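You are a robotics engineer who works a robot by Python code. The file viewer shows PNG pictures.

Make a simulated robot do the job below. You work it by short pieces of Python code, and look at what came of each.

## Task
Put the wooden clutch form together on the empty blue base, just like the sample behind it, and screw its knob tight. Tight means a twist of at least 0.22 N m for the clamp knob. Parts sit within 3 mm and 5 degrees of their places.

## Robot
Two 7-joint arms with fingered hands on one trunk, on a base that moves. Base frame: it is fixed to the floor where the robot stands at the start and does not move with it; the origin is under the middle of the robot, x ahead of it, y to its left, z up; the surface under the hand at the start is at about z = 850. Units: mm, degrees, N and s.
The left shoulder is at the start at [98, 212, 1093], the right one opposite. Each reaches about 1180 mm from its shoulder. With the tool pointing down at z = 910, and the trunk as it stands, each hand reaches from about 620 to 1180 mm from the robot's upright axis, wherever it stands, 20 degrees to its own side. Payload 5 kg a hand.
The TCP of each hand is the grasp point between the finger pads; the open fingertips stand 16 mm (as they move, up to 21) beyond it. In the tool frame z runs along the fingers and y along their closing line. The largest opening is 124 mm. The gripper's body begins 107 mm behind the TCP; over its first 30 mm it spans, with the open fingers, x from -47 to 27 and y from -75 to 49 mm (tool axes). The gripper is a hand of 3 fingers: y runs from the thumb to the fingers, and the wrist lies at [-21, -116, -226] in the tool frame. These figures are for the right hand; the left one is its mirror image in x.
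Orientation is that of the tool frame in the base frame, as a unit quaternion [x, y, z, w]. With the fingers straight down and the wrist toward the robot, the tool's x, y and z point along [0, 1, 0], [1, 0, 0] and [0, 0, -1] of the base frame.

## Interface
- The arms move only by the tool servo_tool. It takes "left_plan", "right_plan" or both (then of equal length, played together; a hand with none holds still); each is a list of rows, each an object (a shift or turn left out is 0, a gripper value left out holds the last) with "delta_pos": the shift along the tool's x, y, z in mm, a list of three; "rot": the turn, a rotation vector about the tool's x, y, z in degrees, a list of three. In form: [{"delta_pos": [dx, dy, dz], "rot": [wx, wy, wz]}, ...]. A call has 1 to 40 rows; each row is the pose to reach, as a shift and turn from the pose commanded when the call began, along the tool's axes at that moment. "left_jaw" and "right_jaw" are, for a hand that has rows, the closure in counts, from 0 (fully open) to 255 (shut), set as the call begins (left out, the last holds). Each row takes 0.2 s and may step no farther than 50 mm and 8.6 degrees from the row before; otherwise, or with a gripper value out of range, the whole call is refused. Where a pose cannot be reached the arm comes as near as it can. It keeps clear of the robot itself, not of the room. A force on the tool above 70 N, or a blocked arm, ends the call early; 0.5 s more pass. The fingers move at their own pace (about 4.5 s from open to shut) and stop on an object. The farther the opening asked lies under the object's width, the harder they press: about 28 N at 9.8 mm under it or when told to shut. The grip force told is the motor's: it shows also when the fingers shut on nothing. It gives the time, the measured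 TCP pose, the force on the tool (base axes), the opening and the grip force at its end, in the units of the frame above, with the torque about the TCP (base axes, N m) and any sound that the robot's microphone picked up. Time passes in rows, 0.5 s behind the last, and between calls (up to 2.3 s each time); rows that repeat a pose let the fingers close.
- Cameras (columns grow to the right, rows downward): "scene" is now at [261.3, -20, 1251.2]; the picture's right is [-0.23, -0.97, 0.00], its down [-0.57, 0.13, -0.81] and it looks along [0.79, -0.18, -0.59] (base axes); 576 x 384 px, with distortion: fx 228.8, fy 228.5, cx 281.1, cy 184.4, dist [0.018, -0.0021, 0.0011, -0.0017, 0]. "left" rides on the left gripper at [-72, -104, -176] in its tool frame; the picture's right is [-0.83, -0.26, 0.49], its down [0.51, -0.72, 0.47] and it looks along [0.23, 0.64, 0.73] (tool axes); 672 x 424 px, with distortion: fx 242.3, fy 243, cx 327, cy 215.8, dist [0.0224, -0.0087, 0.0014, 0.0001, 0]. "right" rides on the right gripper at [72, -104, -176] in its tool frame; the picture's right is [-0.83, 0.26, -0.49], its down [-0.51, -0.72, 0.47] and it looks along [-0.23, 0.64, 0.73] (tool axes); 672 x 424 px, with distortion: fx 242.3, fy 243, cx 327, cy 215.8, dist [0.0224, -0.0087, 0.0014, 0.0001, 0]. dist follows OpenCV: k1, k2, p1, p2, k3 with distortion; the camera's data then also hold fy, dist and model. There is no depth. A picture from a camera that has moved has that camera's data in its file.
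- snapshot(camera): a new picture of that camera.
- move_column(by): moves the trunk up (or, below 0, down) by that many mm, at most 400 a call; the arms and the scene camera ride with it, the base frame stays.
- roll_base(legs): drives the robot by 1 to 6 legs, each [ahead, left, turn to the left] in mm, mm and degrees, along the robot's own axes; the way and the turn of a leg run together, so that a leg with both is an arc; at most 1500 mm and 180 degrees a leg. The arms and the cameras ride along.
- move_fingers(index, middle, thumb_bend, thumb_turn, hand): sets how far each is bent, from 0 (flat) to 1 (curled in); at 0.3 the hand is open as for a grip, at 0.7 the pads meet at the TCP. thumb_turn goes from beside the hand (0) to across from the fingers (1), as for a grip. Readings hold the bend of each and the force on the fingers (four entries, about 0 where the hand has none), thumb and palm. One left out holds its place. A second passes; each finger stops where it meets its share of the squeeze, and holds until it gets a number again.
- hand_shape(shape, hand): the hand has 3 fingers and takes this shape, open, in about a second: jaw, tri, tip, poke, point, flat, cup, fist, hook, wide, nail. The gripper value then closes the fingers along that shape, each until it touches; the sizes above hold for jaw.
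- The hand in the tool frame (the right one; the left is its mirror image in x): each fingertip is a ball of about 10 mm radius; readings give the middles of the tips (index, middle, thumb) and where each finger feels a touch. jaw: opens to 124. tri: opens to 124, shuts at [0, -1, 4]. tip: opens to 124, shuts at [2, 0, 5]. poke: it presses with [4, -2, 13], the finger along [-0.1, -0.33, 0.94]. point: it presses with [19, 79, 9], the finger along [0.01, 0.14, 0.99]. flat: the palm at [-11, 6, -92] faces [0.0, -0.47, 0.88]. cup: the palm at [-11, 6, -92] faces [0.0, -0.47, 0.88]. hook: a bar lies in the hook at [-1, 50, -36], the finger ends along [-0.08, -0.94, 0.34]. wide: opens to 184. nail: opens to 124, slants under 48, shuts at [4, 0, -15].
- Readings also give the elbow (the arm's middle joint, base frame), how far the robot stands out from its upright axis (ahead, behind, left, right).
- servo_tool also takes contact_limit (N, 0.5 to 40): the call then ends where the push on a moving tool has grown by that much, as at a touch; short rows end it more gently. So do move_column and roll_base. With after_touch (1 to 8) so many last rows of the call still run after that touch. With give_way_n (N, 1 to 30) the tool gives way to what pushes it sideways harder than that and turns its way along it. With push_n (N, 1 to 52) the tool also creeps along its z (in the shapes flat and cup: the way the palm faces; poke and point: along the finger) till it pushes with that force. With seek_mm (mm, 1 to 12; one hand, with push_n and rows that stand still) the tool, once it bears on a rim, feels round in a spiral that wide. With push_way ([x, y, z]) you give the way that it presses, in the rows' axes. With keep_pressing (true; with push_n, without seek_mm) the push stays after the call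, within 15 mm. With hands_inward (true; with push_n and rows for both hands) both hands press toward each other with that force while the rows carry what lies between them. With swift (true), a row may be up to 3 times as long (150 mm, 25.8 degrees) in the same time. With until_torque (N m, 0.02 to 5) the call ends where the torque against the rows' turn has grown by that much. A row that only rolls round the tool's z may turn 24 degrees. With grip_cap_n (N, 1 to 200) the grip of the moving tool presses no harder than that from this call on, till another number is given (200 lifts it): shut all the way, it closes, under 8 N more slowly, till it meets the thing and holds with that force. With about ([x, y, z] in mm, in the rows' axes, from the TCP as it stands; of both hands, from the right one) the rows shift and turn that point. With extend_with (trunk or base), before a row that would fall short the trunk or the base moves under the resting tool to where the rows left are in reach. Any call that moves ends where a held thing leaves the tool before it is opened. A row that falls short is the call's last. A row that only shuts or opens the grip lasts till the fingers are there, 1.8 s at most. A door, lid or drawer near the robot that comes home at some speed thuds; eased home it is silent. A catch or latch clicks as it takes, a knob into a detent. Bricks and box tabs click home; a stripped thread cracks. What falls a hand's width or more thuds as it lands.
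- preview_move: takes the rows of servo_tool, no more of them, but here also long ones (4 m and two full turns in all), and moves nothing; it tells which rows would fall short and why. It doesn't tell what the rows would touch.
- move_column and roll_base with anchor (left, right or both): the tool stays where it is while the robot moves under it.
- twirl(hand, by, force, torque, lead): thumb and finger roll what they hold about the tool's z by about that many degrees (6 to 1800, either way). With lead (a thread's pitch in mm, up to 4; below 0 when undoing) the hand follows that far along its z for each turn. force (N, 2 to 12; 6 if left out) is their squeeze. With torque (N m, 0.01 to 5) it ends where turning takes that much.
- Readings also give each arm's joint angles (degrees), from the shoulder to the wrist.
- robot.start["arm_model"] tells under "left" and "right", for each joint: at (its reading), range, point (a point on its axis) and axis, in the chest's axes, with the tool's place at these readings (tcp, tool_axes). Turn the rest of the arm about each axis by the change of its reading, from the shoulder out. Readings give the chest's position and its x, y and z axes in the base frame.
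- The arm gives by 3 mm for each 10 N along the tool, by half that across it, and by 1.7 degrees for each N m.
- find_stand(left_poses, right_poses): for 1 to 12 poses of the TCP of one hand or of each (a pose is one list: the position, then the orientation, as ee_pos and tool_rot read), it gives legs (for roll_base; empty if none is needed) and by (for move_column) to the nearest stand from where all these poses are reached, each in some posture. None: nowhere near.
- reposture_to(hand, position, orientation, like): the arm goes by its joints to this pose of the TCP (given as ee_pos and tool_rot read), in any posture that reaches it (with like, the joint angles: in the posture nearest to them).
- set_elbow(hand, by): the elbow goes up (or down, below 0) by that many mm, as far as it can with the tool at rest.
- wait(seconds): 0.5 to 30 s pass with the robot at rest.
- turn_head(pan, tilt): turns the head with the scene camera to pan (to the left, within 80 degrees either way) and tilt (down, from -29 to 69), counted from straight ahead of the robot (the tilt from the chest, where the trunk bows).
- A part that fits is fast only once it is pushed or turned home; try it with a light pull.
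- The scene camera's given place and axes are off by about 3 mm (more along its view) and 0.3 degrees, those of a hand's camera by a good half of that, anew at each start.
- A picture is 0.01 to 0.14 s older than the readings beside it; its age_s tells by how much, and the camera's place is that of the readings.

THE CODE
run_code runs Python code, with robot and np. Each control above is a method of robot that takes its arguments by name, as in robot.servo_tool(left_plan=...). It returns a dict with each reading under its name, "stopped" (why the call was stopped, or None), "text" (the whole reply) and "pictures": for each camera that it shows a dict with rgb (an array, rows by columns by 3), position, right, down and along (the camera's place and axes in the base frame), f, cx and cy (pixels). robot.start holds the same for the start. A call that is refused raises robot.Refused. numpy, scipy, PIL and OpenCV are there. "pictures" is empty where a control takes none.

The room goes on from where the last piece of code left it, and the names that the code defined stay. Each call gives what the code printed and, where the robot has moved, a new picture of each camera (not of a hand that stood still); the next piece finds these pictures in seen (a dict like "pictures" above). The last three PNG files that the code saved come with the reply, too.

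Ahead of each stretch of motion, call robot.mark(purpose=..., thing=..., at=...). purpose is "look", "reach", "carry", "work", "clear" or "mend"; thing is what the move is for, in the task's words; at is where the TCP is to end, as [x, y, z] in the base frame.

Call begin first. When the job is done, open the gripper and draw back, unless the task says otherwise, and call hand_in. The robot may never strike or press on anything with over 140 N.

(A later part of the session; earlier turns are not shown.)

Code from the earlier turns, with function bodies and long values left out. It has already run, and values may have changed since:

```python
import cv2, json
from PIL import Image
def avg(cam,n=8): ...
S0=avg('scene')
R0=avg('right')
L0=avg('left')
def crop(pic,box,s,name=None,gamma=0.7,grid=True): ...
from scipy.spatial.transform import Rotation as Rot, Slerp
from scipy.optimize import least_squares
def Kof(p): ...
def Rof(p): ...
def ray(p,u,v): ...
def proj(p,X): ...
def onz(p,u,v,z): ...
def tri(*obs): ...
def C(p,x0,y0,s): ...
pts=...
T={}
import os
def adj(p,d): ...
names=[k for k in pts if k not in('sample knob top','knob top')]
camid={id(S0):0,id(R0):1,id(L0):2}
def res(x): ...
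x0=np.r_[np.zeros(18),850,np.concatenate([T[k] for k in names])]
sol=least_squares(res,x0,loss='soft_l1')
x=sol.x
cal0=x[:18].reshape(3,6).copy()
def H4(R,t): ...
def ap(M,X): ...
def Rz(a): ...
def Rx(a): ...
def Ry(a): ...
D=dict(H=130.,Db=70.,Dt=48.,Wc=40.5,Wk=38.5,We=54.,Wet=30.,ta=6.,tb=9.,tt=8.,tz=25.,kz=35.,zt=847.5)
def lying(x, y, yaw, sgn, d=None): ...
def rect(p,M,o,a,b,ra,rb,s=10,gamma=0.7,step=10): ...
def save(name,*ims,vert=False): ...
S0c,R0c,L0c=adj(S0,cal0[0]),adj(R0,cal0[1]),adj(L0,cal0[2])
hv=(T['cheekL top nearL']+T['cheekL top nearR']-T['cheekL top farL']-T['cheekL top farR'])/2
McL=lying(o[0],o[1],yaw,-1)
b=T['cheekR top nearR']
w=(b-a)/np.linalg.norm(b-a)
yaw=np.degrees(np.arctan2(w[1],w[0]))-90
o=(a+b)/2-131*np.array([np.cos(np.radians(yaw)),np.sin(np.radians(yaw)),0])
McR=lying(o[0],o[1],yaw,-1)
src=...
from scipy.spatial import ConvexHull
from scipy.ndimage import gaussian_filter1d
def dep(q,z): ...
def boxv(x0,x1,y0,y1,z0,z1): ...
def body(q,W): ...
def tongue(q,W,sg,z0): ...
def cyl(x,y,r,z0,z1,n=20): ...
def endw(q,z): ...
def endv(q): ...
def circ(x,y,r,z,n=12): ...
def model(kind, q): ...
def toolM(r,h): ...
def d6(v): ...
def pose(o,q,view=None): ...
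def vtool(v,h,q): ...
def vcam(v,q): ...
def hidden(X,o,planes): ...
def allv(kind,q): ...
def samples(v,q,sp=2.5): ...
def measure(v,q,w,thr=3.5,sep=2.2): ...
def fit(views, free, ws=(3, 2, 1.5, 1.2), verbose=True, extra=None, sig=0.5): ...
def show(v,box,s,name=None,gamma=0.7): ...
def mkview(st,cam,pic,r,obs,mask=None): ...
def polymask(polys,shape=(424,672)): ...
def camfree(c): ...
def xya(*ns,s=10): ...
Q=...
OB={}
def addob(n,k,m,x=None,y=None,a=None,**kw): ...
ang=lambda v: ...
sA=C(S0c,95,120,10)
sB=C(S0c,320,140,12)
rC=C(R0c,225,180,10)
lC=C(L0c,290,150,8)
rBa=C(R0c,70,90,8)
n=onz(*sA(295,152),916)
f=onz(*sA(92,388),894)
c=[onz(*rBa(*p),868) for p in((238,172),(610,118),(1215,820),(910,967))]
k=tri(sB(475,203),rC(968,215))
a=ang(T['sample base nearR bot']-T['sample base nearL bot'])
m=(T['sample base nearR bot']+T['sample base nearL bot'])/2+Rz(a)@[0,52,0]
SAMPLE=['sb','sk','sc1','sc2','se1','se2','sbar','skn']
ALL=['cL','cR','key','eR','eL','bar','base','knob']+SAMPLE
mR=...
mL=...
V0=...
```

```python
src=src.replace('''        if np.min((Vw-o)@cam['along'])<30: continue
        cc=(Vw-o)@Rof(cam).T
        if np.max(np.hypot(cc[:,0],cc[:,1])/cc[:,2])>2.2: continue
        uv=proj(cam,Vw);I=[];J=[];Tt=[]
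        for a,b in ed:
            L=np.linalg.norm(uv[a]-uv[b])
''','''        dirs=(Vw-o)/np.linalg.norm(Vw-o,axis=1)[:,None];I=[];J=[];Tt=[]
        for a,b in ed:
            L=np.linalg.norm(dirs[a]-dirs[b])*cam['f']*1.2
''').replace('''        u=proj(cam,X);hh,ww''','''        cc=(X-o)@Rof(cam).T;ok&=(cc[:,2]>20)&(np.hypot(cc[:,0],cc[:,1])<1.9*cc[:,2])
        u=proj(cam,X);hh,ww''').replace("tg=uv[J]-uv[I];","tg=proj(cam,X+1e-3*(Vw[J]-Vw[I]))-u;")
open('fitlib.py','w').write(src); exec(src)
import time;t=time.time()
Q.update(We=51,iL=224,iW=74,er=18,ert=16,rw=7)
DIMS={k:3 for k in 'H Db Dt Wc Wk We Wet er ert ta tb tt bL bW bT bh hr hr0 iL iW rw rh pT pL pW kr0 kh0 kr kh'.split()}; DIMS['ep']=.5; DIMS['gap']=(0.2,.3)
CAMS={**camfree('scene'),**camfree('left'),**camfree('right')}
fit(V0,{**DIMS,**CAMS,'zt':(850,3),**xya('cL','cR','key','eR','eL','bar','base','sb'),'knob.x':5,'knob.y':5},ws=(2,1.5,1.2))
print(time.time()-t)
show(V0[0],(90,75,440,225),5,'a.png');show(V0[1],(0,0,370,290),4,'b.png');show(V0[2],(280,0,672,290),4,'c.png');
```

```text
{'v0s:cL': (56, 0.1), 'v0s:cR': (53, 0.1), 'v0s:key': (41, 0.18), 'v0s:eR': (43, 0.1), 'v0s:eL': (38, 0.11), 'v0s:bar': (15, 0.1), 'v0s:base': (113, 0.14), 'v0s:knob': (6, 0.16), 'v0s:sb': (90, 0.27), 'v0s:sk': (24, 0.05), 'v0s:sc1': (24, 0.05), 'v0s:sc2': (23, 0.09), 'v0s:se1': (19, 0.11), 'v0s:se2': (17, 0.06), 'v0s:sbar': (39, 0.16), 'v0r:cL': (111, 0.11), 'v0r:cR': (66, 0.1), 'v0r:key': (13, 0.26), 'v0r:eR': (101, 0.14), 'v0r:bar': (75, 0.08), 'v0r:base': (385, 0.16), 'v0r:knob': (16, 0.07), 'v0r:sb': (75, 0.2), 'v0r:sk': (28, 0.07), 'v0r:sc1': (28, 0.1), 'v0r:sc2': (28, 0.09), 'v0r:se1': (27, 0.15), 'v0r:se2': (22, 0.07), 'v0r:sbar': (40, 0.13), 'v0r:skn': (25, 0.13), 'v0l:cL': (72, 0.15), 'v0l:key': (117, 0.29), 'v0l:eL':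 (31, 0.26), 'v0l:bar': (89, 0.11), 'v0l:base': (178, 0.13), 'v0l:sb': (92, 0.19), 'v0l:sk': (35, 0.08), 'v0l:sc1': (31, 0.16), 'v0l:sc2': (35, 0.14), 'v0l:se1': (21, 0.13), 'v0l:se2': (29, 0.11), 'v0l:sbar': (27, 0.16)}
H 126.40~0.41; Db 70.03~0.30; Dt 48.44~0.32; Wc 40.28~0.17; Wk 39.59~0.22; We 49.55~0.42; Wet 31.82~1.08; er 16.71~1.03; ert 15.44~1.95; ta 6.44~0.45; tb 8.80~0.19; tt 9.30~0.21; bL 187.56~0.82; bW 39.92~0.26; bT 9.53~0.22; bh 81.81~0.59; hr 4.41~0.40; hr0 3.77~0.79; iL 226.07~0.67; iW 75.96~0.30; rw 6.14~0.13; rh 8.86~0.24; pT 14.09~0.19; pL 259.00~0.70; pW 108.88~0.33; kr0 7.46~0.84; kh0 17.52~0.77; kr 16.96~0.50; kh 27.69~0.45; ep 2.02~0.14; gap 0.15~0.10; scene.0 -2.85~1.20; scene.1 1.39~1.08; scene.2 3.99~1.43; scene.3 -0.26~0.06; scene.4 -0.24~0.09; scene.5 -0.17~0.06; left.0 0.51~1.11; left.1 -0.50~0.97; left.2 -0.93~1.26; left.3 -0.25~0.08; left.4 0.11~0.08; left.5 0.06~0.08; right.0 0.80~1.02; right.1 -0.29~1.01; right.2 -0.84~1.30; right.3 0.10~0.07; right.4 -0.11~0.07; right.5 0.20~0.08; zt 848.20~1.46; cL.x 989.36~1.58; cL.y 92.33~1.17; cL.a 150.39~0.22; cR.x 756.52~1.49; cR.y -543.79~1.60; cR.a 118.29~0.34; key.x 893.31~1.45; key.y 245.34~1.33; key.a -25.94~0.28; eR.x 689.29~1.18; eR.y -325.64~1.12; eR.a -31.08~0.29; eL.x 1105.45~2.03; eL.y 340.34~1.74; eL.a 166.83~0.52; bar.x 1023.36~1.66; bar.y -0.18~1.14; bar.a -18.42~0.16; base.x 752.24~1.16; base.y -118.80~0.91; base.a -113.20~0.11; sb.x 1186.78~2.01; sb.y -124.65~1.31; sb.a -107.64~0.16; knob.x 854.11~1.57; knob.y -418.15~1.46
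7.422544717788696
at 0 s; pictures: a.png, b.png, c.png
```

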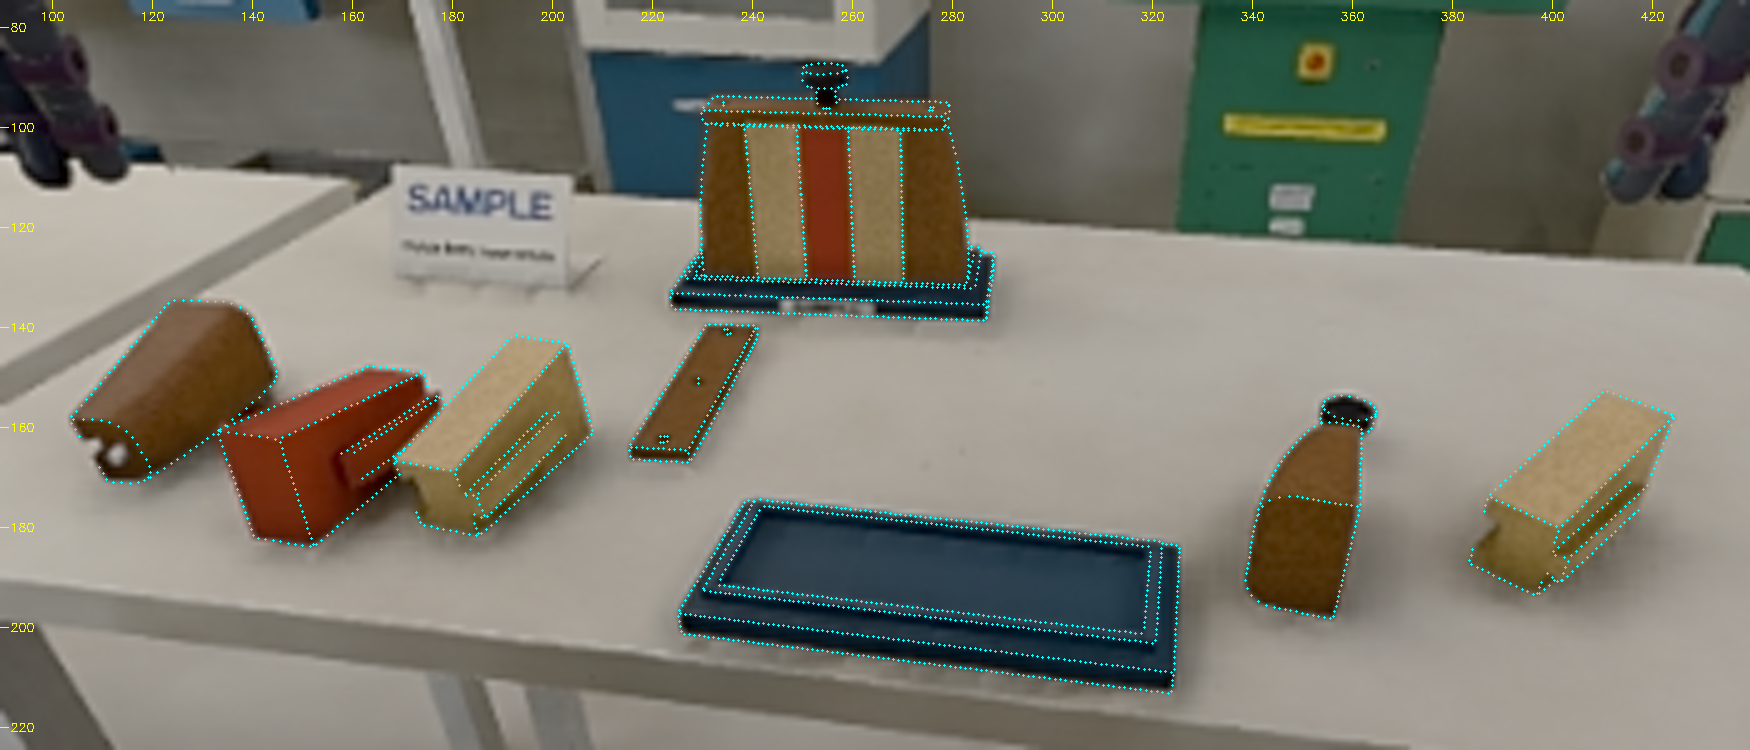

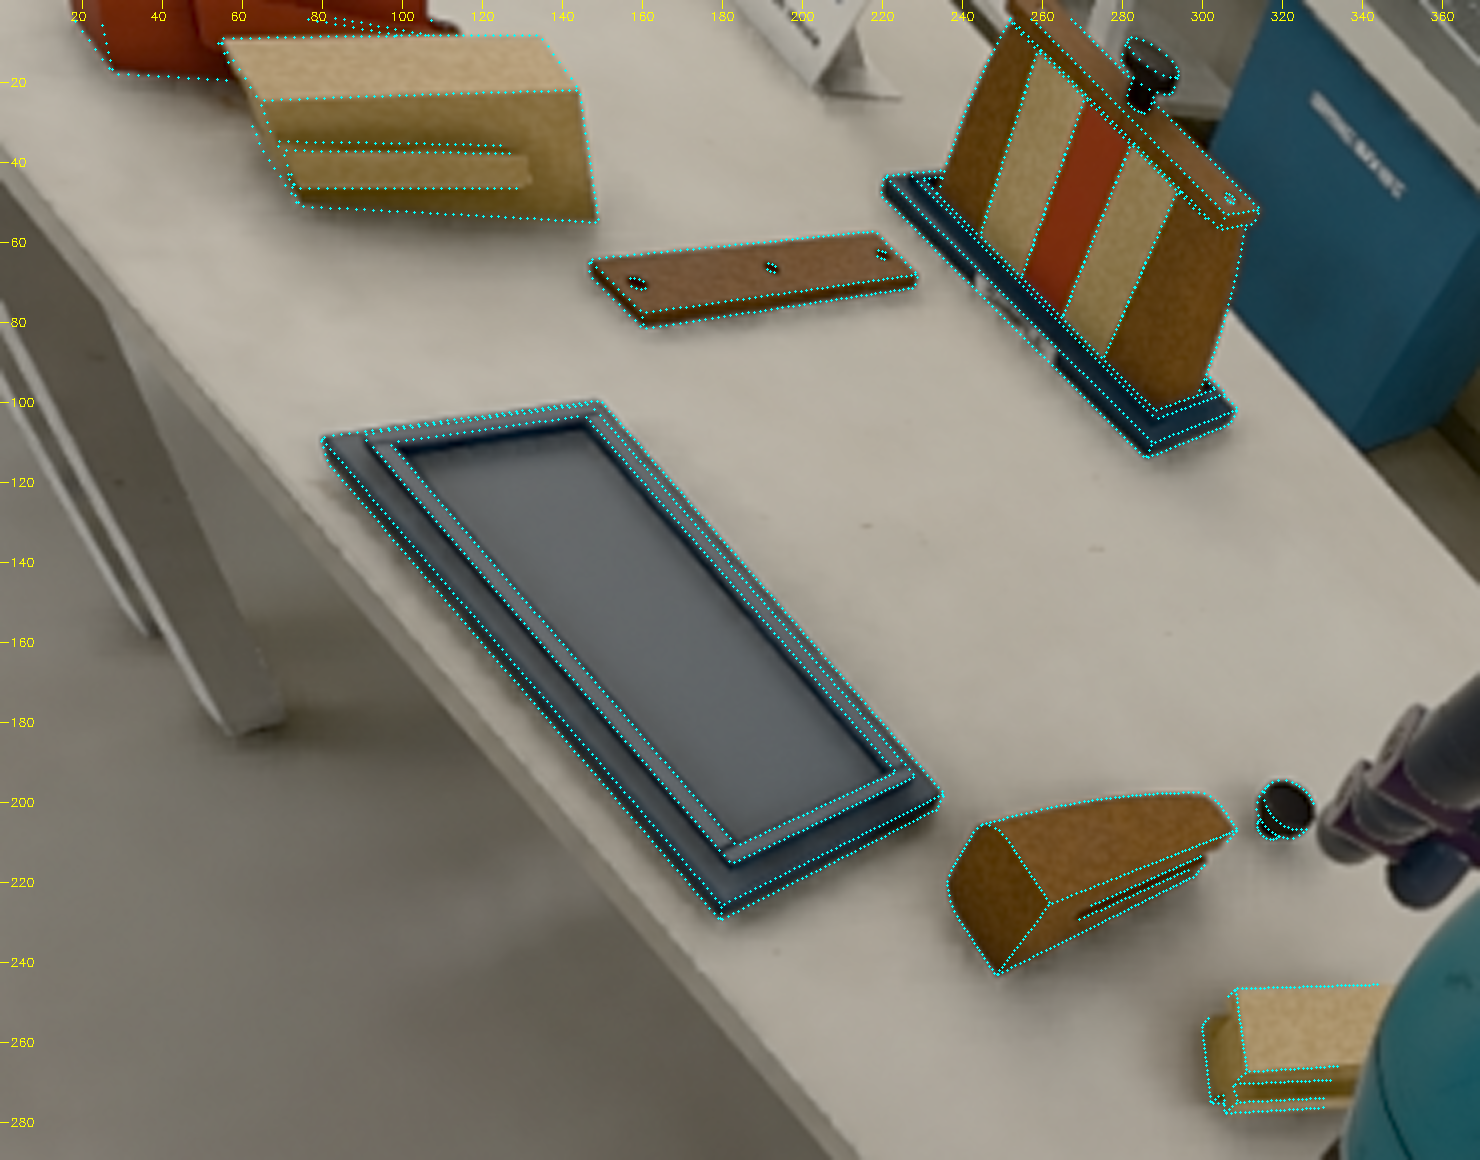

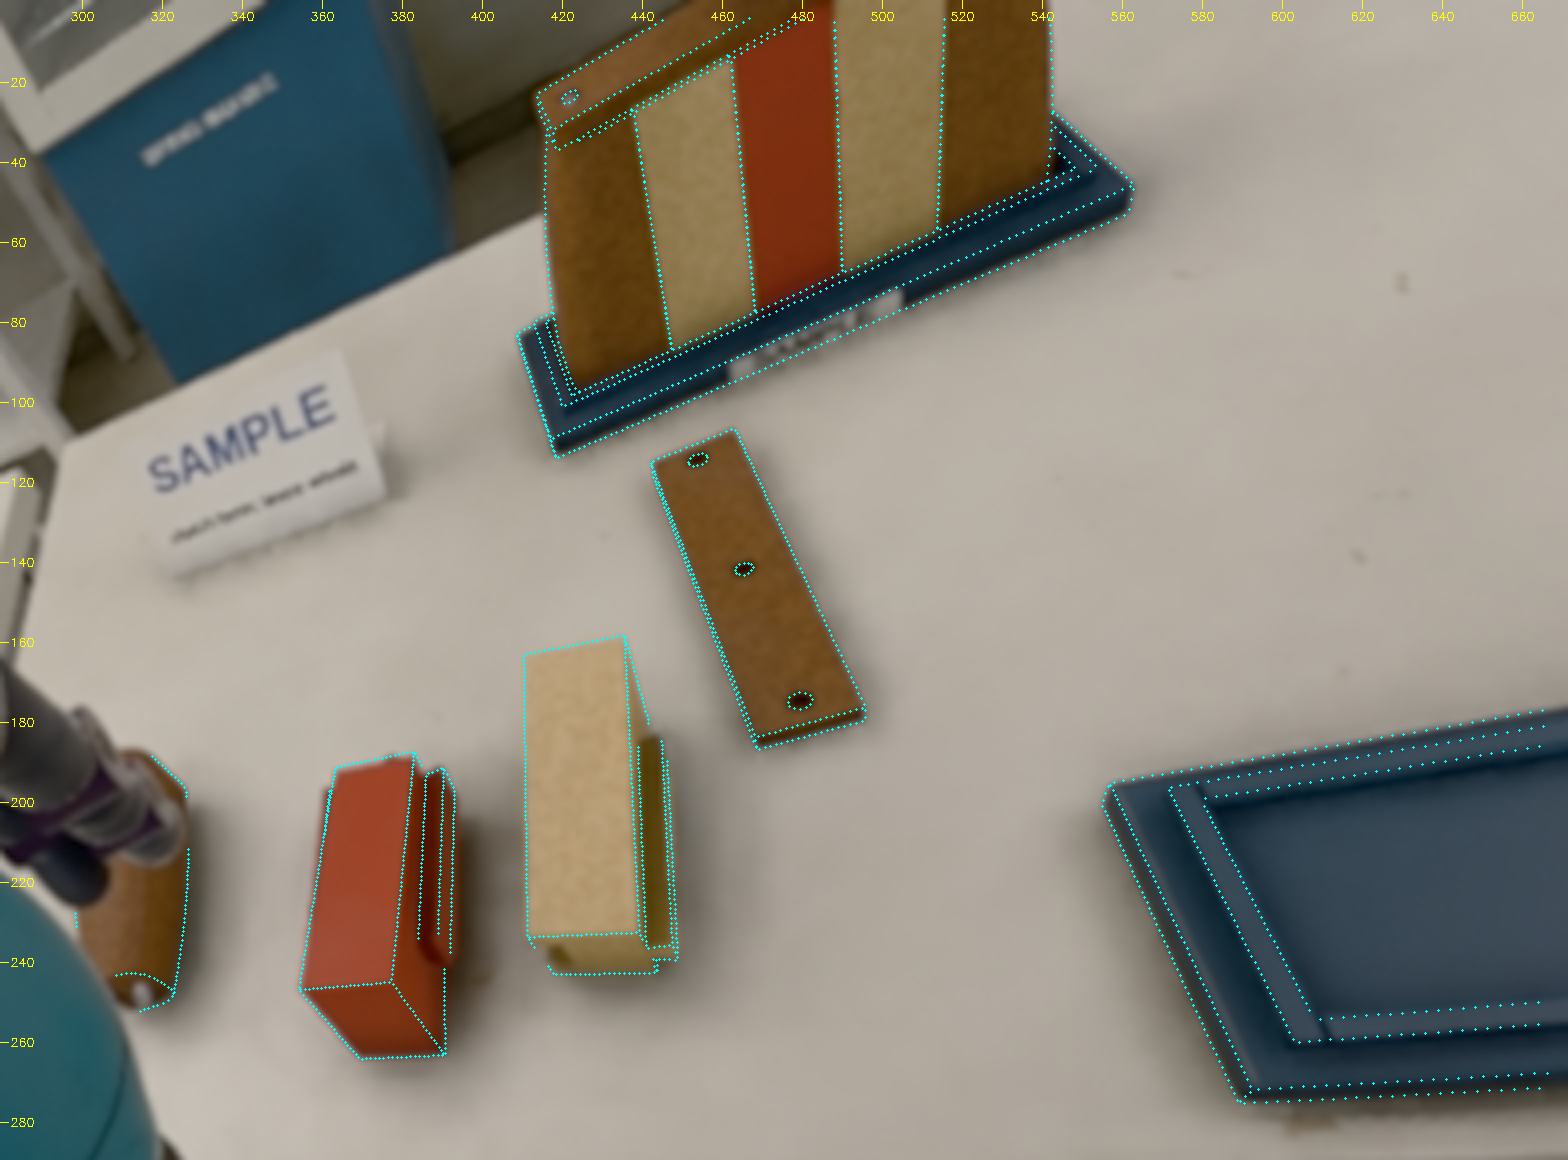

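```python
src2=r'''
from scipy.interpolate import CubicSpline
AM=robot.start['arm_model']
def chestM(r): return H4(np.array(r['chest axes']).T,r['chest position'])
def fk(h,qj,Cm,pts=False):
    m=AM[h];M=np.eye(4);P_=[]
    for i in range(7):
        a=np.array(m['axis'][i]);p=np.array(m['point'][i]);P_.append(ap(Cm@M,p))
        R=Rot.from_rotvec(a/np.linalg.norm(a)*np.radians(qj[i]-m['at'][i])).as_matrix();M=M@H4(R,p-R@p)
    Tt=Cm@M@H4(np.array(m['tool_axes']).T,m['tcp'])
    return (Tt,np.array(P_)) if pts else Tt
def perr(A,B): return np.r_[A[:3,3]-B[:3,3],np.degrees(Rot.from_matrix(A[:3,:3]@B[:3,:3].T).as_rotvec())]
def ik(h,Tt,q0,Cm,wm=0.3,w0=0.004):
    rg=np.array(AM[h]['range']);mid=rg.mean(1);hw=(rg[:,1]-rg[:,0])/2
    f=lambda q:np.r_[perr(fk(h,q,Cm),Tt)*[1,1,1,4,4,4],wm*((q-mid)/hw)**4,w0*(q-q0)]
    s=least_squares(f,np.clip(q0,rg[:,0]+.1,rg[:,1]-.1),bounds=(rg[:,0],rg[:,1]),max_nfev=40)
    return s.x,np.linalg.norm(s.fun[:6])
def tr(x=0,y=0,z=0): return H4(np.eye(3),[x,y,z])
inv=np.linalg.inv
def down(psi): return Rz(psi)@np.array([[0,1,0],[1,0,0],[0,0,-1.]]).T
def interp(A,B,t):
    return H4(Rot.from_rotvec(t*Rot.from_matrix(B[:3,:3]@A[:3,:3].T).as_rotvec()).as_matrix()@A[:3,:3],A[:3,3]*(1-t)+B[:3,3]*t)
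def path(W,v=40,w=7.5,blend=0.45,ease=2.0,n=None):
    # smooth path through corner-blended waypoints, sampled as rows
    dist=lambda A,B:(lambda e:max(np.linalg.norm(e[:3])/v,np.linalg.norm(e[3:])/w,1e-6))(perr(A,B))
    L=[dist(a,b) for a,b in zip(W,W[1:])];Dn=[W[0]]
    for i in range(len(L)):
        if i<len(L)-1:
            b=blend*min(L[i],L[i+1]);A=interp(W[i],W[i+1],1-b/L[i]);B=interp(W[i+1],W[i+2],b/L[i+1]);S_=Dn[-1]
            Dn+=[interp(S_,A,t) for t in np.linspace(0,1,12)[1:]]
            Dn+=[interp(interp(A,W[i+1],t),interp(W[i+1],B,t),t) for t in np.linspace(0,1,16)[1:]]
        else:
            S_=Dn[-1];Dn+=[interp(S_,W[-1],t) for t in np.linspace(0,1,12)[1:]]
    s=np.r_[0,np.cumsum([dist(a,b) for a,b in zip(Dn,Dn[1:])])]
    N=n or int(np.ceil(s[-1]+ease));k=np.arange(N)+.5
    sp=np.minimum(1,np.minimum(k,N-k)/ease);u=np.cumsum(sp)/sp.sum()*s[-1];out=[]
    for x in u:
        i=min(np.searchsorted(s,x),len(s)-1);out.append(interp(Dn[i-1],Dn[i],min(1,(x-s[i-1])/(s[i]-s[i-1]))))
    return out
def rows(A,Ps):
    o=[]
    for B in Ps:
        E=inv(A)@B;o.append(dict(delta_pos=[round(float(x),3) for x in E[:3,3]],rot=[round(float(x),3) for x in np.degrees(Rot.from_matrix(E[:3,:3]).as_rotvec())]))
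    return o
def sidegrip(M,sy,beta,xc,hz,yo=0.):
    # tool in the part frame; y_tool = sy*X; the middle of the tip balls at (xc,yo,hz)
    dn=-np.sign(M[2,1]);b=np.radians(beta);z=np.array([0,dn*np.sin(b),-np.cos(b)]);y=np.array([sy,0,0.]);R=np.c_[np.cross(y,z),y,z]
    return H4(R,np.array([xc,yo,hz]))
def rep(r,hs=('left','right')):
    print('t',r['time'],'stopped',r['stopped'],{k:v for k,v in r.items() if 'sound' in k})
    for h in hs:
        print(h,r[h+'_ee_pos'],'err',perr(toolM(r,h),cmd[h]),'F',r[h+'_wrist_force'],'M',r[h+'_wrist_torque'],'w',r[h+'_grip_width'],'g',r[h+'_gripper_force'],'\n  ff',r[h+'_finger forces'],'tips',r[h+'_fingertips'],'\n  q',r[h+'_joint angles'],'elb',r[h+'_elbow'])
    ex={k:v for k,v in r.items() if k not in robot.start}
    if ex: print('  ',ex)
LOG=[]
def go(left=None,right=None,quiet=False,**kw):
    global last
    Pp={h:p for h,p in(('left',left),('right',right)) if p};N=max(len(p) for p in Pp.values())
    for h in Pp: Pp[h]=list(Pp[h])+[Pp[h][-1]]*(N-len(Pp[h]))
    for i in range(0,N,40):
        r=robot.servo_tool(**{h+'_plan':rows(cmd[h],p[i:i+40]) for h,p in Pp.items()},**kw);last=r
        for h,p in Pp.items():
            cmd[h]=p[i:i+40][-1].copy()
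            if r['stopped'] or 'push_n' in kw or 'give_way_n' in kw: cmd[h]=toolM(r,h)
        LOG.append((r,{h:cmd[h].copy() for h in cmd}))
        if r['stopped']: break
    if not quiet: rep(r,list(Pp))
    return r
def prev(h,Ps):
    r=robot.preview_move(**{h+'_plan':rows(cmd[h],Ps)});print(r['text']);return r
def mark(p,t,M): robot.mark(purpose=p,thing=t,at=[round(float(x),1) for x in M[:3,3]])
'''
exec(src2)
last=robot.start
cmd={h:toolM(last,h) for h in('left','right')}
Cm=chestM(last)
for h in cmd: print(perr(fk(h,last[h+'_joint angles'],Cm),cmd[h]))
def slot(kind,sg):
    q=Q;x={'key':0,'cheek':q['Wk']/2+q['Wc']/2+q['gap'],'end':q['Wk']/2+q['Wc']+2*q['gap']}[kind]
    return pose(OB['base'],q)@H4(Rz(90-90*sg),[sg*x,0,q['pT']])
def sim(h,W,Cm,q=None,every=4):
    q=np.array(last[h+'_joint angles']) if q is None else q
    for A,B in zip(W,W[1:]):
        em=0
        for t in np.linspace(0,1,every+1)[1:]: q,e=ik(h,interp(A,B,t),q,Cm);em=max(e,em)
        P_=fk(h,q,Cm,True)[1];print(B[:3,3].round(),q.round(),'e %.1f'%em,'elb',P_[3].round(),'wr',P_[5].round())
    return q
M=pose(OB['eR'],Q);G=sidegrip(M,1,60,22,70);WR=[cmd['right'],M@G@tr(z=-80),M@G,tr(z=80)@M@G,tr(z=40)@slot('end',-1)@G,slot('end',-1)@G]
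sim('right',WR,Cm);prev('right',WR[1:])
M=pose(OB['eL'],Q);G=sidegrip(M,1,45,22,70);WL=[cmd['left'],M@G@tr(z=-80),M@G,tr(z=120)@M@G,tr(z=40)@slot('end',1)@G,slot('end',1)@G]
sim('left',WL,Cm);r=prev('left',WL[1:]);print(r.keys())
```

```text
[-1.33 -0.77 -0.51 -0.    0.01  0.02]
[ 0.15 -1.36  1.23 -0.03 -0.04 -0.06]
[ 800. -366.  943.] [ -66.  123.  118.   81.  -70.   85. -172.] e 137.0 elb [ 380. -597. 1050.] wr [ 789. -475. 1171.]
[ 760. -343.  877.] [ -66.  118.  108.   92.  -71.   75. -172.] e 136.2 elb [ 348. -619. 1051.] wr [ 749. -440. 1110.]
[ 760. -343.  957.] [ -66.  121.  118.   87.  -67.   86. -172.] e 130.3 elb [ 370. -605. 1052.] wr [ 767. -458. 1182.]
[785. -43. 972.] [ -27.  143.   61.  125. -154.   57. -150.] e 98.4 elb [ 461. -477. 1259.] wr [ 569.  -77. 1103.]
[785. -43. 932.] [ -34.  142.   64.  125. -159.   59. -151.] e 0.0 elb [ 474. -484. 1210.] wr [ 569.  -77. 1063.]
right hand would fall short: row 1, 2, 3, 4 (row 1: joint 7 at its end (1 is at the shoulder); short by 157.0 mm and 39.0 degrees; another posture of the arm reaches the last pose; with extend_with the robot looks for a place from which the rows are in reach)
right fingertips at the last pose, as now bent (base frame): [[813.0, 23.0, 924.0], [825.0, 18.0, 945.0], [759.0, -110.0, 933.0]]
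[973. 349. 929.] [  97.   43.  -34.   68.   99.  -72. -112.] e 0.0 elb [428. 524. 943.] wr [ 845.  498. 1090.]
[1033.  335.  877.] [ 100.   35.  -35.   53.   97.  -71. -121.] e 0.0 elb [472. 470. 943.] wr [ 904.  484. 1039.]
[1033.  335.  997.] [ 109.   36.  -36.   53.   97.  -76. -114.] e 0.0 elb [ 489.  472. 1005.] wr [ 904.  484. 1159.]
[ 720. -195.  972.] [ 125.  -10.  -79.   30.  134. -115.  -43.] e 0.0 elb [ 562.   95. 1089.] wr [ 926. -157. 1117.]
[ 720. -195.  932.] [ 123.  -10.  -83.   30.  135. -113.  -46.] e 0.0 elb [ 562.   96. 1072.] wr [ 926. -157. 1077.]
every row is in reach
left fingertips at the last pose, as now bent (base frame): [[684.0, -256.0, 936.0], [699.0, -262.0, 918.0], [747.0, -127.0, 931.0]]
dict_keys(['stopped', 'text', 'every row is in reach', 'left fingertips at the last pose, as now bent (base frame)', 'pictures'])
at 0 s; pictures: scene
```

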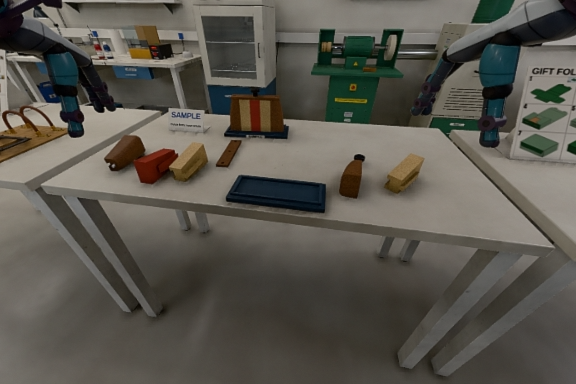

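```python
print('table corners',[onz(vcam(V0[0],Q),*p,848.2).round() for p in((43,184),(553,247),(450,127),(166,114))])
for sy,beta in((-1,60),(-1,45)):
    print('eR',sy,beta);M=pose(OB['eR'],Q);G=sidegrip(M,sy,beta,22,70);WR=[cmd['right'],M@G@tr(z=-80),M@G,tr(z=80)@M@G,tr(z=40)@slot('end',-1)@G,slot('end',-1)@G]
    sim('right',WR,Cm);prev('right',WR[1:])
M=pose(OB['eR'],Q);G=sidegrip(M,1,60,22,70);WR=[M@G@tr(z=-160),M@G@tr(z=-150),M@G,tr(z=80)@M@G,tr(z=40)@slot('end',-1)@G,slot('end',-1)@G]
rng=np.random.default_rng(0);rg=np.array(AM['right']['range']);sols=[]
for i in range(30):
    q,e=ik('right',WR[0],rng.uniform(rg[:,0],rg[:,1]),Cm,w0=0.0005)
    if e<1 and not any(abs(q-s).max()<25 for s in sols): sols.append(q)
for q in sols: print('--');sim('right',WR,Cm,q)
for beta in(35,40):
    print('eL',beta);M=pose(OB['eL'],Q);G=sidegrip(M,1,beta,22,70);WL=[cmd['left'],M@G@tr(z=-80),M@G,tr(z=120)@M@G,tr(z=40)@slot('end',1)@G,slot('end',1)@G]
    sim('left',WL,Cm)
```

```text
. -60. 115. -47.] e 37.6 elb [ 494. -451. 1216.] wr [ 893. -310. 1083.]
[ 760. -343.  957.] [-25. 147.  43.  71. -55. 115. -48.] e 33.2 elb [ 470. -453. 1274.] wr [ 878. -316. 1166.]
[785. -43. 972.] [ -47.  147.   83.  119. -134.  115.   17.] e 116.4 elb [ 514. -443. 1143.] wr [ 588.   -8. 1100.]
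[785. -43. 932.] [ -51.  147.   83.  118. -138.  115.   17.] e 116.5 elb [ 517. -443. 1108.] wr [ 589.   -9. 1061.]
right hand would fall short: row 1, 2, 3, 4, 5 (row 1: joint 2, 6 at its end (1 is at the shoulder); short by 48.0 mm and 22.0 degrees; another posture of the arm reaches the last pose; with extend_with the robot looks for a place from which the rows are in reach)
right fingertips at the last pose, as now bent (base frame): [[765.0, -111.0, 940.0], [754.0, -108.0, 917.0], [816.0, 22.0, 933.0]]
eR -1 45
[ 813. -374.  929.] [-31. 147.  44.  60. -55. 115. -62.] e 82.5 elb [ 488. -452. 1231.] wr [ 913. -379. 1128.]
[ 760. -343.  877.] [-33. 147.  43.  66. -52. 115. -56.] e 75.0 elb [ 494. -453. 1215.] wr [ 897. -345. 1066.]
[ 760. -343.  957.] [-25. 147.  39.  69. -47. 115. -57.] e 67.3 elb [ 470. -454. 1272.] wr [ 883. -349. 1148.]
[785. -43. 972.] [ -46.  147.   87.  115. -121.  115.   13.] e 108.0 elb [ 513. -443. 1150.] wr [ 613.  -11. 1143.]
[785. -43. 932.] [ -50.  147.   87.  115. -124.  115.   13.] e 107.9 elb [ 517. -443. 1118.] wr [ 614.  -11. 1104.]
right hand would fall short: row 1, 2, 3, 4, 5 (row 1: joint 2, 6 at its end (1 is at the shoulder); short by 79.0 mm and 34.0 degrees; another posture of the arm reaches the last pose; with extend_with the robot looks for a place from which the rows are in reach)
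right fingertips at the last pose, as now bent (base frame): [[766.0, -112.0, 937.0], [750.0, -106.0, 919.0], [815.0, 23.0, 932.0]]
--
[ 834. -387. 1000.] [ 137.   44. -103.   44.  -32.   96.  136.] e 0.0 elb [ 459. -522. 1153.] wr [ 900. -562. 1173.]
[ 760. -343.  877.] [128.  56. -99.  71. -37.  80. 140.] e 0.0 elb [ 392. -591. 1096.] wr [ 826. -518. 1050.]
[ 760. -343.  957.] [133.  56. -96.  71. -37.  84. 145.] e 0.0 elb [ 389. -592. 1123.] wr [ 826. -518. 1130.]
[785. -43. 972.] [ 101.   37.  -60.  125. -156.   77.  167.] e 0.0 elb [ 468. -475.  938.] wr [ 569.  -77. 1103.]
[785. -43. 932.] [  82.   28.  -43.  125. -164.   79.  151.] e 0.0 elb [ 430. -413.  811.] wr [ 569.  -77. 1063.]
--
[ 834. -387. 1000.] [ 146.    7.  130.   44. -100. -114.  -82.] e 0.0 elb [ 546. -302. 1235.] wr [ 899. -562. 1173.]
[ 760. -343.  877.] [ 146.   -2.  131.   71. -101. -105. -102.] e 0.0 elb [ 555. -219. 1234.] wr [ 826. -517. 1050.]
[ 760. -343.  957.] [ 152.   -2.  131.   71. -105. -108.  -98.] e 0.0 elb [ 537. -219. 1284.] wr [ 826. -517. 1130.]
[785. -43. 972.] [ 170.  -23.  147.  107.  -64.  -82. -172.] e 175.6 elb [ 439.  -44. 1383.] wr [ 696. -298. 1126.]
[785. -43. 932.] [ 167.  -23.  147.  107.  -63.  -81. -172.] e 178.2 elb [ 452.  -44. 1366.] wr [ 698. -297. 1098.]
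--
[ 834. -387. 1000.] [-36. 138.  58.  44. -18.  94. 131.] e 0.0 elb [ 460. -511. 1189.] wr [ 900. -562. 1173.]
[ 760. -343.  877.] [-33. 129.  48.  71. -17.  74. 128.] e 0.0 elb [ 406. -568. 1183.] wr [ 826. -518. 1050.]
[ 760. -343.  957.] [-26. 130.  46.  71. -15.  78. 132.] e 0.0 elb [ 395. -565. 1222.] wr [ 826. -518. 1130.]
[785. -43. 972.] [ -66.  139.  107.  123. -149.   71.  172.] e 35.5 elb [ 474. -501. 1024.] wr [ 579.  -80. 1117.]
[785. -43. 932.] [ -66.  138.  103.  123. -150.   68.  172.] e 28.8 elb [ 469. -507. 1022.] wr [ 585.  -84. 1086.]
--
[ 834. -387. 1000.] [129.  45. -85.  44. -44. 100. 141.] e 0.0 elb [ 461. -523. 1119.] wr [ 900. -562. 1173.]
[ 760. -343.  877.] [126.  56. -96.  71. -39.  80. 141.] e 0.0 elb [ 391. -592. 1089.] wr [ 826. -518. 1050.]
[ 760. -343.  957.] [132.  56. -96.  71. -38.  84. 145.] e 0.0 elb [ 389. -592. 1122.] wr [ 826. -518. 1130.]
[785. -43. 972.] [ 101.   37.  -60.  125. -156.   77.  167.] e 0.0 elb [ 468. -475.  937.] wr [ 569.  -77. 1103.]
[785. -43. 932.] [  82.   28.  -43.  125. -164.   79.  151.] e 0.0 elb [ 430. -413.  811.] wr [ 569.  -77. 1063.]
--
[ 834. -387. 1000.] [ 124.   44.  -72.   44.  127. -103.  -37.] e 0.0 elb [ 465. -520. 1095.] wr [ 899. -562. 1173.]
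[ 760. -343.  877.] [109.  55. -67.  71. 126. -88. -32.] e 0.0 elb [ 389. -585. 1017.] wr [ 826. -517. 1050.]
[ 760. -343.  957.] [114.  55. -64.  71. 127. -93. -27.] e 0.0 elb [ 397. -584. 1043.] wr [ 826. -517. 1130.]
[785. -43. 972.] [113.  41. -73. 125.  26. -72.  -3.] e 0.0 elb [ 473. -500. 1014.] wr [ 569.  -77. 1103.]
[785. -43. 932.] [109.  41. -74. 125.  21. -70.  -2.] e 0.0 elb [ 466. -501.  987.] wr [ 569.  -77. 1063.]
--
[ 834. -387. 1000.] [-47. 135.  85.  44. 142. -98. -42.] e 0.0 elb [ 459. -523. 1137.] wr [ 899. -562. 1173.]
[ 760. -343.  877.] [-49. 124.  75.  71. 146. -78. -42.] e 0.0 elb [ 393. -589. 1112.] wr [ 826. -517. 1050.]
[ 760. -343.  957.] [-44. 124.  78.  71. 146. -83. -37.] e 0.0 elb [ 389. -590. 1138.] wr [ 826. -517. 1130.]
[785. -43. 972.] [-38. 139.  73. 125.  27. -61.  20.] e 0.0 elb [ 469. -500. 1189.] wr [ 569.  -77. 1103.]
[785. -43. 932.] [-41. 140.  71. 125.  22. -61.  23.] e 0.0 elb [ 476. -497. 1170.] wr [ 569.  -77. 1063.]
--
[ 834. -387. 1000.] [ 136.   44. -100.   44.  -34.   97.  137.] e 0.0 elb [ 459. -522. 1148.] wr [ 900. -562. 1173.]
[ 760. -343.  877.] [127.  56. -98.  71. -37.  80. 140.] e 0.0 elb [ 391. -591. 1095.] wr [ 826. -518. 1050.]
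[ 760. -343.  957.] [133.  56. -96.  71. -37.  84. 145.] e 0.0 elb [ 389. -592. 1123.] wr [ 826. -518. 1130.]
[785. -43. 972.] [ 101.   37.  -60.  125. -156.   77.  167.] e 0.0 elb [ 468. -475.  938.] wr [ 569.  -77. 1103.]
[785. -43. 932.] [  82.   28.  -43.  125. -164.   79.  151.] e 0.0 elb [ 429. -412.  810.] wr [ 569.  -77. 1063.]
--
[ 834. -387. 1000.] [147.   8. 131.  44.  79. 113.  98.] e 0.0 elb [ 545. -303. 1237.] wr [ 899. -562. 1173.]
[ 760. -343.  877.] [146.  -2. 132.  71.  78. 105.  79.] e 0.0 elb [ 554. -221. 1236.] wr [ 826. -518. 1050.]
[ 760. -343.  957.] [152.  -2. 132.  71.  75. 108.  82.] e 0.0 elb [ 536. -221. 1286.] wr [ 826. -518. 1130.]
[785. -43. 972.] [169. -23. 147. 115. 124.  89. -12.] e 167.6 elb [ 442.  -44. 1379.] wr [ 644. -312. 1090.]
[785. -43. 932.] [165. -23. 147. 115. 127.  91. -15.] e 167.5 elb [ 464.  -44. 1350.] wr [ 643. -312. 1046.]
--
[ 834. -387. 1000.] [134.  45. -95.  44. -37.  98. 138.] e 0.0 elb [ 459. -523. 1139.] wr [ 900. -562. 1173.]
[ 760. -343.  877.] [127.  56. -97.  71. -38.  80. 140.] e 0.0 elb [ 391. -591. 1094.] wr [ 826. -518. 1050.]
[ 760. -343.  957.] [133.  56. -96.  71. -38.  84. 145.] e 0.0 elb [ 389. -592. 1123.] wr [ 826. -518. 1130.]
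[785. -43. 972.] [ 101.   37.  -60.  125. -156.   77.  167.] e 0.0 elb [ 468. -475.  937.] wr [ 569.  -77. 1103.]
[785. -43. 932.] [  82.   28.  -44.  125. -164.   79.  151.] e 0.0 elb [ 430. -415.  813.] wr [ 569.  -77. 1063.]
eL 35
[965. 351. 917.] [  91.   48.  -35.   75.  106.  -60. -120.] e 0.0 elb [389. 552. 925.] wr [ 812.  505. 1049.]
[1033.  335.  877.] [  94.   36.  -30.   59.   99.  -65. -128.] e 0.0 elb [448. 481. 908.] wr [ 880.  490. 1009.]
[1033.  335.  997.] [ 102.   37.  -29.   60.   96.  -70. -119.] e 0.0 elb [470. 482. 960.] wr [ 880.  490. 1129.]
[ 720. -195.  972.] [ 124.   -4.  -76.   44.  129. -106.  -44.] e 0.0 elb [ 572.  146. 1088.] wr [ 900. -146. 1145.]
[ 720. -195.  932.] [ 123.   -3.  -82.   44.  131. -103.  -47.] e 0.0 elb [ 572.  151. 1077.] wr [ 900. -146. 1105.]
eL 40
[969. 350. 923.] [  93.   45.  -33.   72.  102.  -66. -115.] e 0.0 elb [409. 537. 930.] wr [ 828.  502. 1070.]
[1033.  335.  877.] [  97.   36.  -32.   57.   97.  -68. -124.] e 0.0 elb [460. 476. 924.] wr [ 891.  487. 1024.]
[1033.  335.  997.] [ 105.   36.  -32.   57.   96.  -73. -117.] e 0.0 elb [479. 478. 981.] wr [ 891.  487. 1144.]
[ 720. -195.  972.] [ 125.   -6.  -78.   37.  132. -110.  -43.] e 0.0 elb [ 568.  123. 1089.] wr [ 914. -152. 1131.]
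[ 720. -195.  932.] [ 123.   -6.  -82.   38.  133. -108.  -46.] e 0.0 elb [ 569.  126. 1075.] wr [ 914. -152. 1091.]
at 0 s; pictures: scene
```

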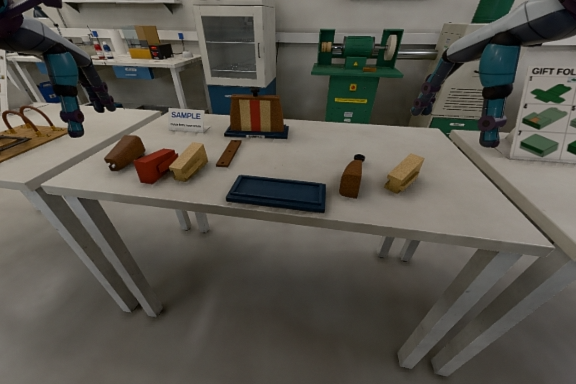

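```python
print('table corners',[onz(vcam(V0[0],Q),*p,848.2).round() for p in((43,184),(553,247),(450,127),(166,114))])
M=pose(OB['eR'],Q);G=sidegrip(M,1,57,22.4,66)@tr(z=-9)
PRE=tr(z=70)@M@G@tr(z=-70);print(PRE)
qa=np.array(last['right_joint angles'])
for q0 in([120,50,-70,60,125,-100,-30],[-44,124,78,71,146,-83,-37]):
    qb,e=ik('right',PRE,np.array(q0,float),Cm);print(qb,e)
    for t in np.linspace(0,1,11):
        Tt,P_=fk('right',qa+(qb-qa)*t,Cm,True);print(Tt[:3,3].round(),Tt[:3,2],'elb',P_[3].round(),'wr',P_[5].round())
```

```text
table corners [array([952., 533., 848.]), array([ 448., -653.,  848.]), array([1049., -968.,  848.]), array([1508.,  290.,  848.])]
[[  -0.68    0.52   -0.53  798.71]
 [   0.41    0.86    0.32 -365.45]
 [   0.61    0.     -0.79 1009.83]
 [   0.      0.      0.      1.  ]]
[ 121.87   48.53  -69.06   55.67  129.49 -100.49  -29.16] 0.0004357884980589092
[ 574. -390. 1101.] [ 0. -0. -1.] elb [ 113. -672. 1231.] wr [ 458. -411. 1326.]
[ 606. -332. 1159.] [ 0.04  0.67 -0.75] elb [ 109. -684. 1183.] wr [ 481. -485. 1319.]
[ 654. -346. 1271.] [ 0.14  0.98 -0.1 ] elb [ 117. -690. 1136.] wr [ 505. -551. 1297.]
[ 716. -451. 1362.] [0.3  0.77 0.57] elb [ 138. -691. 1093.] wr [ 537. -603. 1265.]
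[ 786. -601. 1366.] [0.47 0.16 0.87] elb [ 169. -686. 1057.] wr [ 576. -638. 1228.]
[ 855. -720. 1271.] [ 0.63 -0.45  0.64] elb [ 209. -675. 1031.] wr [ 622. -655. 1191.]
[ 907. -750. 1122.] [ 0.68 -0.73  0.05] elb [ 255. -659. 1016.] wr [ 674. -655. 1161.]
[ 926. -686.  987.] [ 0.56 -0.6  -0.56] elb [ 305. -638. 1013.] wr [ 729. -640. 1141.]
[ 906. -567.  919.] [ 0.27 -0.23 -0.94] elb [ 353. -612. 1024.] wr [ 782. -613. 1136.]
[ 857. -447.  932.] [-0.14  0.14 -0.98] elb [ 399. -582. 1047.] wr [ 831. -580. 1147.]
[ 799. -365. 1010.] [-0.53  0.32 -0.79] elb [ 439. -549. 1081.] wr [ 872. -545. 1175.]
[-44.27 130.43  82.16  55.68 146.47 -93.88 -36.54] 0.0007637058770519985
[ 574. -390. 1101.] [ 0. -0. -1.] elb [ 113. -672. 1231.] wr [ 458. -411. 1326.]
[ 607. -296. 1157.] [-0.04  0.56 -0.83] elb [ 133. -664. 1251.] wr [ 499. -432. 1343.]
[ 662. -246. 1264.] [ 0.02  0.93 -0.36] elb [ 159. -655. 1266.] wr [ 541. -450. 1356.]
[ 743. -266. 1378.] [0.21 0.95 0.22] elb [ 190. -646. 1277.] wr [ 585. -465. 1364.]
[ 836. -352. 1446.] [0.48 0.6  0.64] elb [ 224. -635. 1281.] wr [ 629. -477. 1366.]
[ 918. -466. 1432.] [0.72 0.02 0.69] elb [ 262. -623. 1278.] wr [ 675. -487. 1361.]
[ 967. -555. 1333.] [ 0.81 -0.48  0.32] elb [ 300. -611. 1267.] wr [ 720. -496. 1347.]
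[ 969. -579. 1190.] [ 0.68 -0.68 -0.28] elb [ 337. -597. 1248.] wr [ 765. -505. 1322.]
[ 928. -529. 1063.] [ 0.33 -0.5  -0.8 ] elb [ 373. -583. 1221.] wr [ 806. -516. 1286.]
[ 862. -439. 1000.] [-0.12 -0.08 -0.99] elb [ 404. -569. 1187.] wr [ 842. -529. 1237.]
[ 799. -365. 1010.] [-0.53  0.32 -0.79] elb [ 430. -554. 1145.] wr [ 872. -545. 1175.]
at 0 s; pictures: none, as the robot has not moved
```

```python
PRE=tr(z=85)@M@G@tr(z=-70)
qb,e=ik('right',PRE,np.array([120,50,-70,60,125,-100,-30.]),Cm)
mark('reach','end block of the clutch form',PRE)
try:
    r=robot.reposture_to(hand='right',position=PRE[:3,3].tolist(),orientation=Rot.from_matrix(PRE[:3,:3]).as_quat().tolist(),like=qb.tolist())
    last=r;cmd['right']=PRE.copy();rep(r);print(r['text'])
except robot.Refused as e: print('refused',e)
```

```text
t 7.5 stopped None {}
left [802.3, 252.0, 1080.1] err [-0.1 -0.1  0.1  0.   0.   0. ] F [0.6, -0.3, -0.1] M [0.01, 0.0, 0.0] w 123.7 g 0.1 
  ff [0.0, 0.0, 0.1, 0.1, 0.1, 0.0] tips [[-9.6, 70.8, 4.3], [15.9, 71.6, 5.2], [-0.5, -71.9, 2.1]] 
  q [103.0, 34.7, -26.4, 103.1, 46.1, -112.7, 31.7] elb [481.8, 470.1, 965.5]
right [799.5, -365.5, 1024.1] err [ 0.79 -0.05 -0.73 -0.25 -0.04  0.02] F [-0.3, -0.2, -0.5] M [-0.05, 0.02, 0.0] w 123.6 g 0.1 
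  ff [0.0, 0.0, 0.0, 0.1, 0.0, 0.0] tips [[10.1, 70.9, 3.4], [-16.2, 72.0, 4.6], [-0.7, -73.0, 2.8]] 
  q [120.6, 47.7, -63.8, 55.5, 126.3, -102.7, -27.2] elb [443.1, -544.6, 1077.9]
time: 7.5
left_ee_pos: [802.3, 252.0, 1080.1]
left_tool_rot: [0.708, 0.707, 0.0, 0.0]
left_wrist_force: [0.6, -0.3, -0.1]
left_wrist_torque: [0.01, 0.0, 0.0]
left_grip_width: 123.7
left_gripper_force: 0.1
left_shape: jaw
left_bend: [0.3, 0.3, 0.3, 0.97]
left_finger forces: [0.0, 0.0, 0.1, 0.1, 0.1, 0.0]
left_fingertips: [[-9.6, 70.8, 4.3], [15.9, 71.6, 5.2], [-0.5, -71.9, 2.1]]
left_joint angles: [103.0, 34.7, -26.4, 103.1, 46.1, -112.7, 31.7]
left_elbow: [481.8, 470.1, 965.5]
right_ee_pos: [799.5, -365.5, 1024.1]
right_tool_rot: [0.254, 0.912, 0.085, -0.312]
right_wrist_force: [-0.3, -0.2, -0.5]
right_wrist_torque: [-0.05, 0.02, 0.0]
right_grip_width: 123.6
right_gripper_force: 0.1
right_shape: jaw
right_bend: [0.3, 0.3, 0.3, 0.97]
right_finger forces: [0.0, 0.0, 0.0, 0.1, 0.0, 0.0]
right_fingertips: [[10.1, 70.9, 3.4], [-16.2, 72.0, 4.6], [-0.7, -73.0, 2.8]]
right_joint angles: [120.6, 47.7, -63.8, 55.5, 126.3, -102.7, -27.2]
right_elbow: [443.1, -544.6, 1077.9]
trunk travel left (down, up): [-281.0, 282.0]
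robot x, y, heading: [-0.7, -0.2, 0.2]
stands out: [923.0, 296.0, 566.0, 665.0]
chest position: [80.3, -0.9, 1104.2]
chest axes: [[0.8107, 0.0, -0.5855], [0.0, 1.0, 0.0], [0.5855, 0.0, 0.8107]]
head pan, tilt: [-13.2, 36.0]
at 8 s; pictures: scene, right
```

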